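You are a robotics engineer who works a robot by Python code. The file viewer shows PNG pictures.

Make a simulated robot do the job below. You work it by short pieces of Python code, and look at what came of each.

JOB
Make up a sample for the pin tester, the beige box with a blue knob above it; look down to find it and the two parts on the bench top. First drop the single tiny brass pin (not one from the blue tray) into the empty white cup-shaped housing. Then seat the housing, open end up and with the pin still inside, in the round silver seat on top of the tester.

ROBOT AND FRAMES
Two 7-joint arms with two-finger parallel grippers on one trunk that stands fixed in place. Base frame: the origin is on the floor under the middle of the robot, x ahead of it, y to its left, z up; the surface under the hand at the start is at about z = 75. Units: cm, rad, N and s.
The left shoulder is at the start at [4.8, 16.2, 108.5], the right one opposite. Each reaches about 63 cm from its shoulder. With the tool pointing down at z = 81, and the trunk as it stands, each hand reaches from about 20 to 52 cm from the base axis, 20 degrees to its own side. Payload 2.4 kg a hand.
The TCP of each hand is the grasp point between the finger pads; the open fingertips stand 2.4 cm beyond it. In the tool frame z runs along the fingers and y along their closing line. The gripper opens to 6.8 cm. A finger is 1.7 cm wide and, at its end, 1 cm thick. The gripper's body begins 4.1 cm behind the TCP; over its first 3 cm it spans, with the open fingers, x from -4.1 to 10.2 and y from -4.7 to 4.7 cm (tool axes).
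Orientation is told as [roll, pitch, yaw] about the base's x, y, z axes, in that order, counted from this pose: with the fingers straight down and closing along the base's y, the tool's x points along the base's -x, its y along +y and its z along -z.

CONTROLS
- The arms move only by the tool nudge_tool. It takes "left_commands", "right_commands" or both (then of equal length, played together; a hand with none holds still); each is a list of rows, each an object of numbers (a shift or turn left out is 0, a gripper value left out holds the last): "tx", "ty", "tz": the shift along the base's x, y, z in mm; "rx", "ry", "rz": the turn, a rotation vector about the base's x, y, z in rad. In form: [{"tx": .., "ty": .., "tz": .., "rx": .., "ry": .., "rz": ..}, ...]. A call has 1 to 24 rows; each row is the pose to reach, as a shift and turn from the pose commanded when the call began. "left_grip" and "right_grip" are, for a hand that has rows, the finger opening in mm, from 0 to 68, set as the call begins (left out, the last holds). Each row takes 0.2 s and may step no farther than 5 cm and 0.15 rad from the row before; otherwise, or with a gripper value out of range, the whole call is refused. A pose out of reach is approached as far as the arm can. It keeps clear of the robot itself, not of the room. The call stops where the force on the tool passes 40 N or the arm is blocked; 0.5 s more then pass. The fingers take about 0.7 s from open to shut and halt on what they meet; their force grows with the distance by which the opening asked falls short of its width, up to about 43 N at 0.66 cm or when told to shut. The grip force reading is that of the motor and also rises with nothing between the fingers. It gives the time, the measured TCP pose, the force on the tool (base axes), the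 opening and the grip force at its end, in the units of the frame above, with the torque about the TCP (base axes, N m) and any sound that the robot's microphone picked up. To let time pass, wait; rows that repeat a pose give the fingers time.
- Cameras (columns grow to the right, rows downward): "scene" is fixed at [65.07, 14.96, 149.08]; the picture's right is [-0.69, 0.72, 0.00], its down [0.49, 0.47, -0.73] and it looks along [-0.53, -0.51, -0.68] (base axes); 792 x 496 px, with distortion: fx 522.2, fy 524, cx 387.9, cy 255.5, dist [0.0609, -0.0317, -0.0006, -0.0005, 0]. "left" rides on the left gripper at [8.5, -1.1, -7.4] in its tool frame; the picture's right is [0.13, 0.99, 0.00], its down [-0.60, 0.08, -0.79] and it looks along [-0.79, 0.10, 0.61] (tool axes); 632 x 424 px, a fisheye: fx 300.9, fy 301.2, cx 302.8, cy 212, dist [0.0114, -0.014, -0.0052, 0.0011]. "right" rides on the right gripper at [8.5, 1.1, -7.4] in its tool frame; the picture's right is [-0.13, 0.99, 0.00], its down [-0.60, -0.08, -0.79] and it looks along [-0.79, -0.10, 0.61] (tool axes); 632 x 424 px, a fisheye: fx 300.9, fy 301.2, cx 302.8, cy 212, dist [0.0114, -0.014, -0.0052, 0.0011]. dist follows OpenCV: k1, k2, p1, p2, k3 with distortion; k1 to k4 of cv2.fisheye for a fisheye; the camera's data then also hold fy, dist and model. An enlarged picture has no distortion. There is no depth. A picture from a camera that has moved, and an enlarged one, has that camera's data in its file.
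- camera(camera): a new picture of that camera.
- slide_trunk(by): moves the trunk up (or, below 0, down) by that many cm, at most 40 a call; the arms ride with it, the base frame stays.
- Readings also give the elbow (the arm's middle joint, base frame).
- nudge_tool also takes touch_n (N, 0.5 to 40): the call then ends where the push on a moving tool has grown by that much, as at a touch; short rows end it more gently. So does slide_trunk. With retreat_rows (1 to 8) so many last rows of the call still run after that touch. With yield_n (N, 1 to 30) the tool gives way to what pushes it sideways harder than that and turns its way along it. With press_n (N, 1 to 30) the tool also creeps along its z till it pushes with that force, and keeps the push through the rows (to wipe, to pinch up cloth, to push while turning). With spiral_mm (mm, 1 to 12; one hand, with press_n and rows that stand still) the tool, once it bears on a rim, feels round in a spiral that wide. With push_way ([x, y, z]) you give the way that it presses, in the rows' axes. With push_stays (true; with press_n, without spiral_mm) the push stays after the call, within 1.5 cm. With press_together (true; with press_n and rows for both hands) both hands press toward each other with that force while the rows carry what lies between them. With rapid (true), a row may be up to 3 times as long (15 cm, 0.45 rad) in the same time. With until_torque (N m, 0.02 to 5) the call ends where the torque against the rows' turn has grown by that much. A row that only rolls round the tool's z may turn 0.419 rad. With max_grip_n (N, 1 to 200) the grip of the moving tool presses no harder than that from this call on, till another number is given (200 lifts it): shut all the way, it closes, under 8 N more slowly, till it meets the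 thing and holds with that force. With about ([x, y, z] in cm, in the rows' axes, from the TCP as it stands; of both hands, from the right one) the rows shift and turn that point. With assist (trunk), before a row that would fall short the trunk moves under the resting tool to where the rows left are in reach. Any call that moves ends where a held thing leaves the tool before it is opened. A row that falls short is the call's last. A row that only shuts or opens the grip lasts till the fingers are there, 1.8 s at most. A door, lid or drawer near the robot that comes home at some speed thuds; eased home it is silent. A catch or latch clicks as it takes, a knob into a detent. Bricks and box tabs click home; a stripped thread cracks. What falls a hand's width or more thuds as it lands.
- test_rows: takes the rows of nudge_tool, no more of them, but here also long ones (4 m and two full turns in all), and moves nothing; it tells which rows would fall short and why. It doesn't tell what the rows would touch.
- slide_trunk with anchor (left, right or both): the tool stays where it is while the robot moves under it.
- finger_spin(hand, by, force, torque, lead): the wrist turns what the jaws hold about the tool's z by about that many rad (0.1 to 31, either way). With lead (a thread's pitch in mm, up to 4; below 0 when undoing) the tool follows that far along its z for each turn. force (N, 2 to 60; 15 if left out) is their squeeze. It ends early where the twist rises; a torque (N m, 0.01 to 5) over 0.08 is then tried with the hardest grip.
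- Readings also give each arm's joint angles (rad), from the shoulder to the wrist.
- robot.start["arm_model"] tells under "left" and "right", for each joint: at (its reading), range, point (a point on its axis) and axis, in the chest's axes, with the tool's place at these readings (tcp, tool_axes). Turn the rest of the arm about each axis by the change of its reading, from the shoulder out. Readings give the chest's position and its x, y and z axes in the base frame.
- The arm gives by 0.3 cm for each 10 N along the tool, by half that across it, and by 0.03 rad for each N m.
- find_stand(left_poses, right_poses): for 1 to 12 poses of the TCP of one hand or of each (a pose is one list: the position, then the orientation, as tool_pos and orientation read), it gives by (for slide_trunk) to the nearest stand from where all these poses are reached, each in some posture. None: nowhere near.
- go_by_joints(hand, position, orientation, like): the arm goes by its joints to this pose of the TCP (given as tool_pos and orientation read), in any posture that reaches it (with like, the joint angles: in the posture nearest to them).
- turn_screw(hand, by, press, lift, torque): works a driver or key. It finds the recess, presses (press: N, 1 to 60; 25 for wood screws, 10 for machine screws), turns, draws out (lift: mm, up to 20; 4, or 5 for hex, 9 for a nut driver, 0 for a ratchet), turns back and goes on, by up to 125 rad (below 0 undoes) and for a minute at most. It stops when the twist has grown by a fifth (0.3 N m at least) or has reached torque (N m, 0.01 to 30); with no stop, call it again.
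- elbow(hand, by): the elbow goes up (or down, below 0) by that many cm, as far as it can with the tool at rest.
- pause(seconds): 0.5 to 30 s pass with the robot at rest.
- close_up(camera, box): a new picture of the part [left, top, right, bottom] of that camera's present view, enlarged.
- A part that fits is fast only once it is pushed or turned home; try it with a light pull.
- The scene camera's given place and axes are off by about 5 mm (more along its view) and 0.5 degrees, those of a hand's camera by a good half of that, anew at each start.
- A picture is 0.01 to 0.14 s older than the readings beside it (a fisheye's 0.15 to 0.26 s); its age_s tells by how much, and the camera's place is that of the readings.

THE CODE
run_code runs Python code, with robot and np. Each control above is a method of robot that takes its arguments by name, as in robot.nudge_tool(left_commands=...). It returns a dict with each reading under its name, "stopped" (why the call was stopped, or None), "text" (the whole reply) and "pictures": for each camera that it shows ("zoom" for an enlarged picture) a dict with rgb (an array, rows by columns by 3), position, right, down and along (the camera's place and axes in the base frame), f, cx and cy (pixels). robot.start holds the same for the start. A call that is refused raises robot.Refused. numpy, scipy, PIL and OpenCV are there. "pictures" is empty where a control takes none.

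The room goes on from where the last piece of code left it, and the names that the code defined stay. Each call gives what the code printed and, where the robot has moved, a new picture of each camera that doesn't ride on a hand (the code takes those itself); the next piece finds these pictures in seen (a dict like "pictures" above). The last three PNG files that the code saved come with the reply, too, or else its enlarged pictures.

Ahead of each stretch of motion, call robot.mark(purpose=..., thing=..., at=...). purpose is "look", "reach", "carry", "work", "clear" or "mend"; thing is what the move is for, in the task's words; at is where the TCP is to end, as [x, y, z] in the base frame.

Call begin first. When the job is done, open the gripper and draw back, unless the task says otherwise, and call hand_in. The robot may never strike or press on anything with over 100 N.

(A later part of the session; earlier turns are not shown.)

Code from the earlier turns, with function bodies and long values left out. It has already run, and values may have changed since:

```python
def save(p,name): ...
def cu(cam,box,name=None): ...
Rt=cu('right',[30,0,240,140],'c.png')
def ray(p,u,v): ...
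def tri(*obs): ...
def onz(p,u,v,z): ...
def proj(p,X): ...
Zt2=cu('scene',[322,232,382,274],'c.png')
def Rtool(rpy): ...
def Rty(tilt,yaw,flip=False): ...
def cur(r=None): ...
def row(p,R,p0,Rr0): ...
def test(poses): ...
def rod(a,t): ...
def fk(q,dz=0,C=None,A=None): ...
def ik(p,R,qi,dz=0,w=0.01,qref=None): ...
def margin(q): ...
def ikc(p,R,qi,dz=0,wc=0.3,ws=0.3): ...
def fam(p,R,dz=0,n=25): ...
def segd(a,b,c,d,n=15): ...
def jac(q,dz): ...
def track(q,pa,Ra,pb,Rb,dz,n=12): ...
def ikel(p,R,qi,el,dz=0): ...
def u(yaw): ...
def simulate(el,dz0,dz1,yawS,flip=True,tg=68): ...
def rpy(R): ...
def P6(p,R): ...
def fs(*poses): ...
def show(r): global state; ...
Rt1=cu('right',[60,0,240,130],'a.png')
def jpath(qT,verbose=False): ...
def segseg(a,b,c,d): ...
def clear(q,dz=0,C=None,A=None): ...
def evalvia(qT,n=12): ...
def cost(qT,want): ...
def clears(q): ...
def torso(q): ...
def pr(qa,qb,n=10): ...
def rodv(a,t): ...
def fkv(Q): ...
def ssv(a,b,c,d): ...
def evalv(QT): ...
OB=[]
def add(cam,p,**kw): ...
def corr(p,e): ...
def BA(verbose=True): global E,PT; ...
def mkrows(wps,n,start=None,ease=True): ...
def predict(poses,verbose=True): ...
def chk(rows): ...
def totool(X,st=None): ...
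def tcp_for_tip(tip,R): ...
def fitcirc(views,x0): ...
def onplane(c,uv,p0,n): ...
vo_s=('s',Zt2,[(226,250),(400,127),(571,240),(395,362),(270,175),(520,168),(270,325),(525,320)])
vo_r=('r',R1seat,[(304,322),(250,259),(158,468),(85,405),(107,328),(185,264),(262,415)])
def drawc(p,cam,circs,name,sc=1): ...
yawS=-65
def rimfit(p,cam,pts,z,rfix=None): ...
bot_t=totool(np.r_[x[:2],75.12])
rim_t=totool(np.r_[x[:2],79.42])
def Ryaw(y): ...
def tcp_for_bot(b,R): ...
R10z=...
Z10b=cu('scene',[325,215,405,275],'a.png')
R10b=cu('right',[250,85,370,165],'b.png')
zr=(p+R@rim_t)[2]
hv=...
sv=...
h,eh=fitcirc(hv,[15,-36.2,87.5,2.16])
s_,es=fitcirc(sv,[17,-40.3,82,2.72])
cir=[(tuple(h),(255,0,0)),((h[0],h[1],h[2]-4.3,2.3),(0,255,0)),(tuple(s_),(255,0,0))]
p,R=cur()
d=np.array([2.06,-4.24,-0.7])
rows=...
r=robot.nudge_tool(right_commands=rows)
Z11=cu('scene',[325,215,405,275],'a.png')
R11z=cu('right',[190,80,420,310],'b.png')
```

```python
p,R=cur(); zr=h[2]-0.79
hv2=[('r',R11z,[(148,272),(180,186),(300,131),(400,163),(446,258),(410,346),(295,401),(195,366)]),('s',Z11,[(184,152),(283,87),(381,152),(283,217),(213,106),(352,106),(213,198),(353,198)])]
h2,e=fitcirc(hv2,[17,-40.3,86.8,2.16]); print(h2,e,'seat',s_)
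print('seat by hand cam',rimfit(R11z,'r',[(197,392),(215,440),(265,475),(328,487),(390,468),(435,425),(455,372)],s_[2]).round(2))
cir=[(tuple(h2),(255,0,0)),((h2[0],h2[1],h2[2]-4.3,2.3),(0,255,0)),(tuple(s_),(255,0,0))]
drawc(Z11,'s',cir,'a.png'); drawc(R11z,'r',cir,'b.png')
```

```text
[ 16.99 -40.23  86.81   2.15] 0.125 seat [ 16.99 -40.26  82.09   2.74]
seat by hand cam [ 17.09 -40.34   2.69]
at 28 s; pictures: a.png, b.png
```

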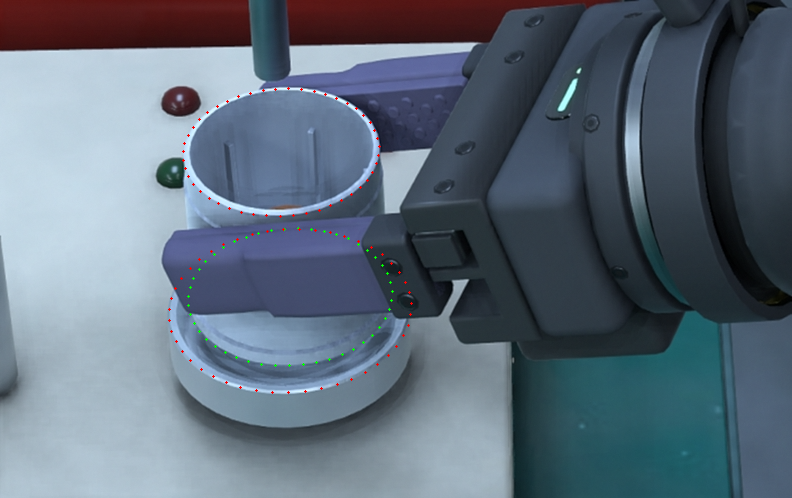

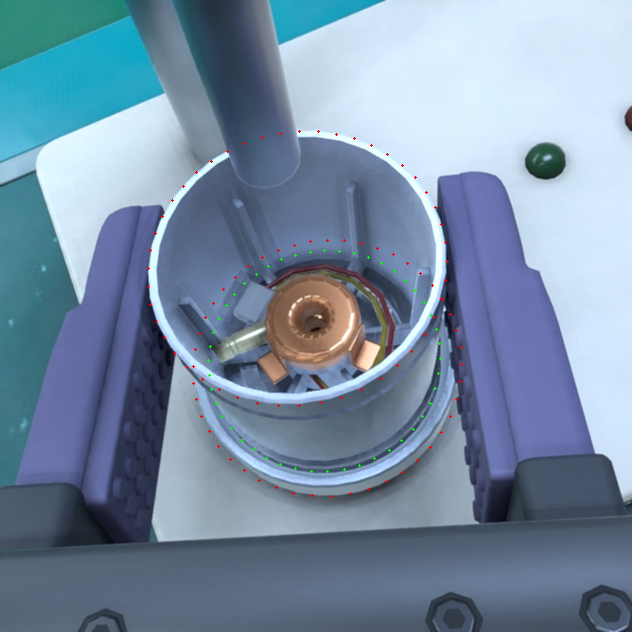

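```python
p,R=cur()
rows=[dict(tx=0.3,ty=-0.3,tz=z) for z in (-2.5,-5.5,-8,-10,-11.5,-13,-14.5,-16)]
r=robot.nudge_tool(right_commands=rows,touch_n=3.0); show(r); st12=r
print('moved',(cur()[0]-p).round(2))
Z12=cu('scene',[325,215,405,275],'a.png')
R12z=cu('right',[190,80,420,310],'b.png')
```

```text
stopped: stopped in row 6 (right hand): the force on the tool changed by as much as was asked; the commanded pose now lies on the row's line, as far along as the tool got
t 30.0
right_tool_pos [16.62, -39.61, 85.02]
right_orientation [0.011, 1.22, 2.021]
right_contact_force [0.2, 0.3, -0.5]
right_ft_torque [0.0, -0.03, 0.02]
right_grip_width 4.36
right_grasp_force 11.0
right_joint angles [-0.731, 0.86, -0.192, 2.066, -0.754, -1.51, -1.044]
right_elbow [-5.94, -34.19, 103.65]
chest position [2.15, -0.32, 116.82]
chest axes [[0.9972, 0.0002, -0.0747], [0.0, 1.0, 0.0022], [0.0747, -0.0022, 0.9972]]
["right joints allow a turn about the tool's z of: [4.014, -2.269]", "stopped in row 6 (right hand): the force on the tool changed by as much as was asked; the commanded pose now lies on the row's line, as far along as the tool got"]
moved [ 0.   -0.05 -0.77]
at 30 s; pictures: scene, a.png, b.png
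```

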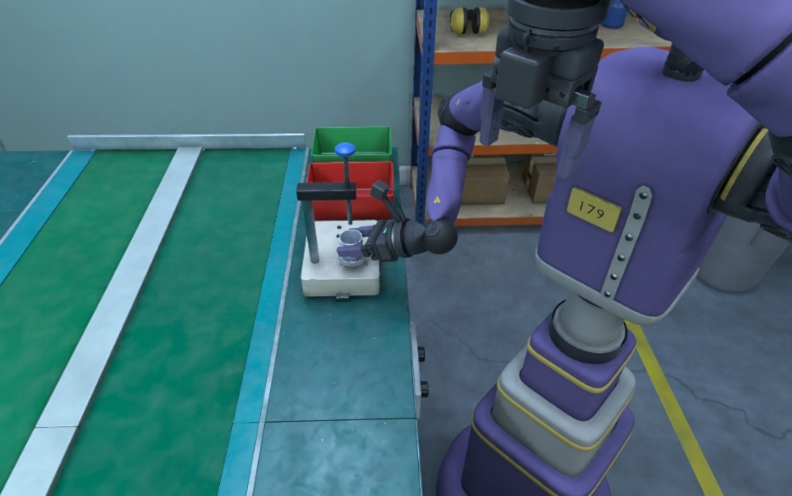

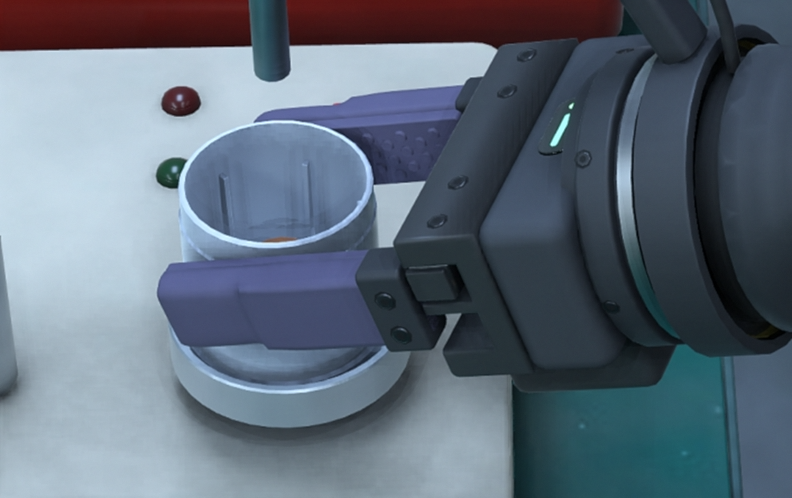

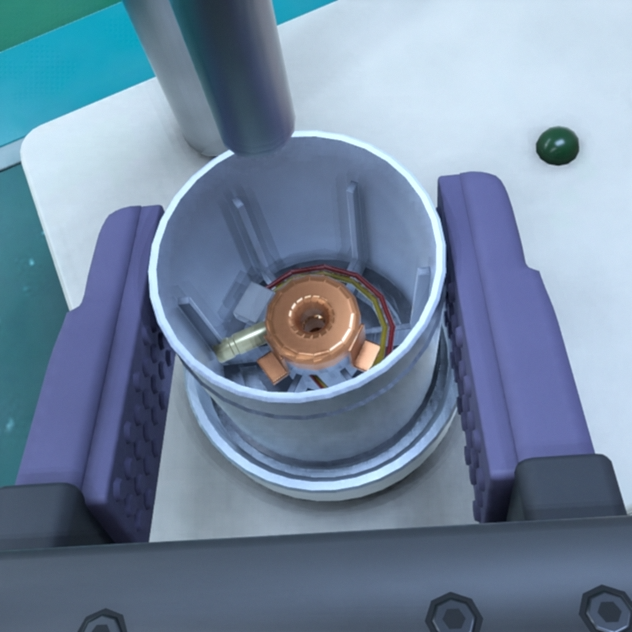

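```python
hv3=[('r',R12z,hv2[0][2]),('s',Z12,[(178,185),(277,120),(374,185),(277,251),(207,139),(346,139),(207,232),(346,232)])]
h3,e=fitcirc(hv3,[17,-40.3,86,2.16]); print(h3,e,'bottom',h3[2]-4.3,'seat',s_)
fl=fitcirc([('s',Zt2,[(248,268),(290,198),(400,165),(505,198),(549,255)]),('r',R10b,[(165,303),(230,263),(315,249),(410,275),(470,330),(488,375)])],[17,-40.3,81.5,2.55]); print('floor',fl)
if h3[2]-4.3<s_[2]-0.25 and np.hypot(*(h3[:2]-s_[:2]))<0.26:
    p,R=cur(); pOut=p-8*u(yawS)+[1.0,0.5,1.5]
    rows,poses=mkrows([(p-3.8*u(yawS)+[0,0,0.4],R),(pOut,R)],7)
    t=chk(rows); cm,mm=predict(poses)
    if 'would fall short' not in t:
        robot.mark(purpose='clear',thing='white cup-shaped housing in the seat',at=[float(v) for v in pOut])
        r=robot.nudge_tool(right_commands=[dict(tz=0)],right_grip=62); show(r)
        R13z=cu('right',[190,80,420,310],'a.png')
        if r['right_grip_width']>5.8:
            r=robot.nudge_tool(right_commands=rows); show(r)
            R14z=cu('right',[200,20,400,220],'b.png')
            Z14=cu('scene',[315,210,395,275],'c.png')
```

```text
[ 17.1  -40.37  85.83   2.16] 0.115 bottom 81.53 seat [ 16.99 -40.26  82.09   2.74]
floor (array([ 17.01, -40.33,  81.5 ,   2.38]), np.float64(0.065))
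max step mm 14.8 rad 0.000
every row is in reach
pred q [-0.71  0.7  -0.4   2.25 -0.99 -1.73 -1.18] clr 2.1 m 0.27 elbow [ -7.9 -30.7 101.3]
stopped: None
t 30.8
right_tool_pos [16.55, -39.44, 84.88]
right_orientation [0.013, 1.22, 2.022]
right_contact_force [0.3, 0.0, 0.2]
right_ft_torque [-0.03, 0.02, -0.02]
right_grip_width 6.16
right_grasp_force 0.0
right_joint angles [-0.733, 0.86, -0.192, 2.068, -0.754, -1.511, -1.044]
right_elbow [-5.94, -34.19, 103.65]
chest position [2.13, -0.3, 116.83]
chest axes [[0.9972, 0.0002, -0.0745], [0.0, 1.0, 0.002], [0.0745, -0.002, 0.9972]]
["right joints allow a turn about the tool's z of: [4.014, -2.269]"]
stopped: None
t 32.6
right_tool_pos [14.34, -31.83, 86.58]
right_orientation [0.012, 1.219, 2.021]
right_contact_force [-0.1, 0.2, -0.3]
right_ft_torque [0.01, 0.02, 0.0]
right_grip_width 6.16
right_grasp_force 0.0
right_joint angles [-0.712, 0.695, -0.398, 2.251, -0.995, -1.724, -1.185]
right_elbow [-8.01, -30.71, 101.52]
chest position [2.11, -0.24, 116.83]
chest axes [[0.9972, 0.0001, -0.0743], [0.0, 1.0, 0.0015], [0.0743, -0.0015, 0.9972]]
["right joints allow a turn about the tool's z of: [4.538, -1.92]"]
at 33 s; pictures: scene, a.png, b.png, c.png
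```

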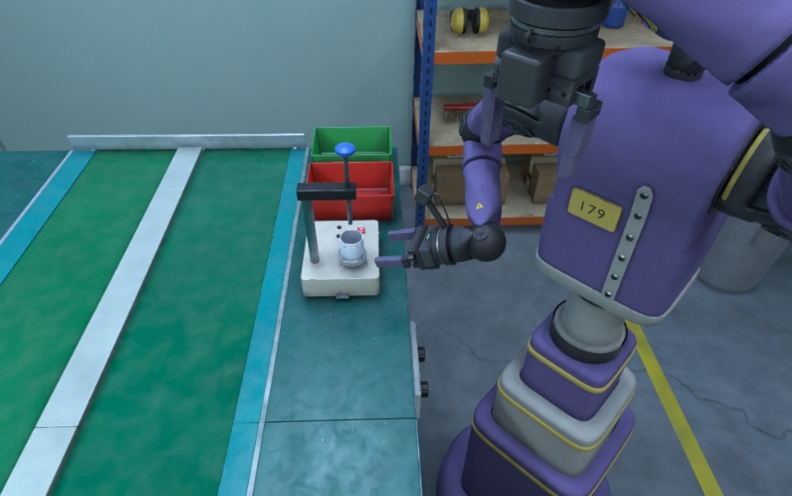

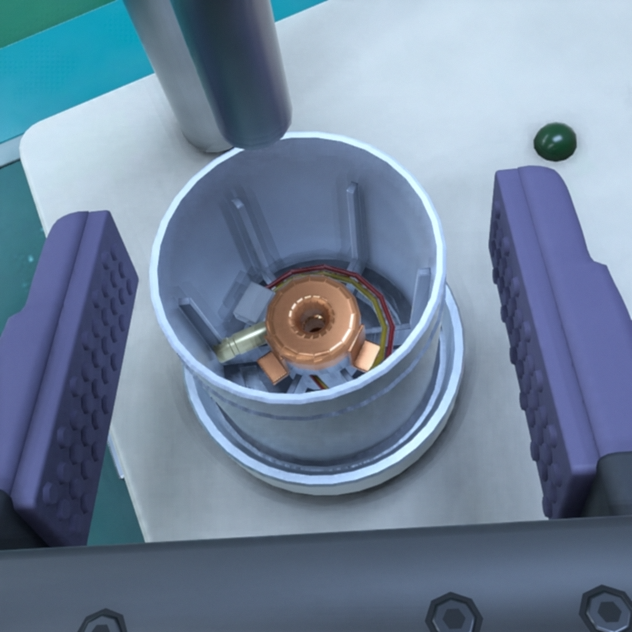

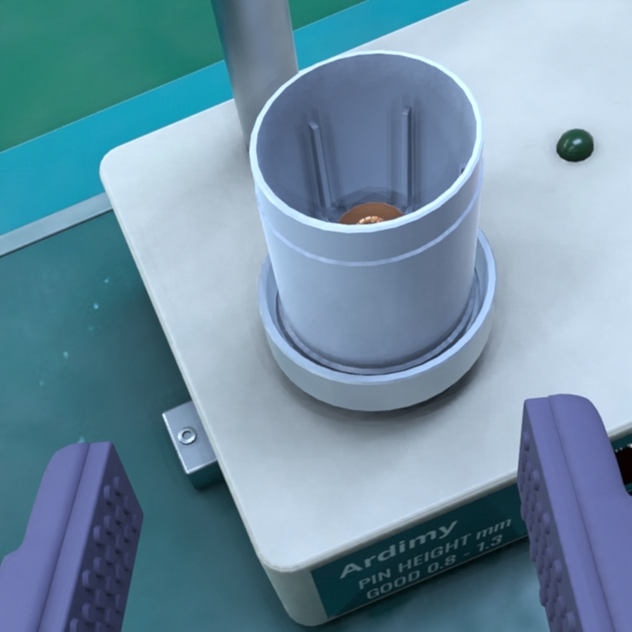

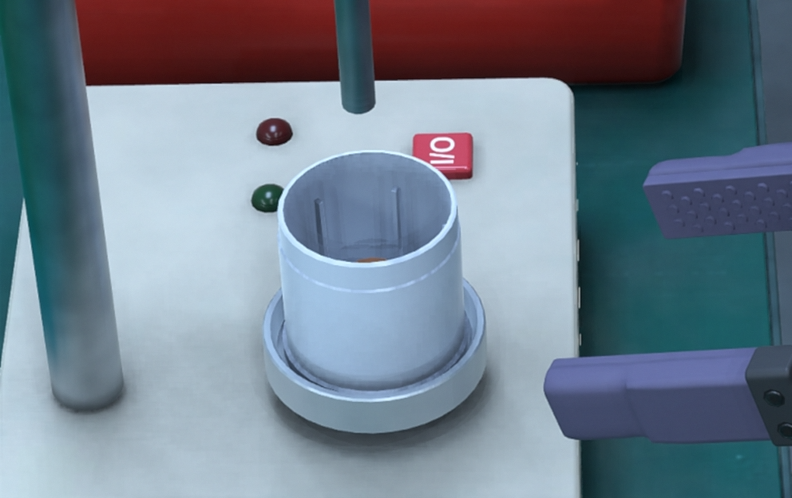

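Request:
hand_in()

```text
Handed in.
```

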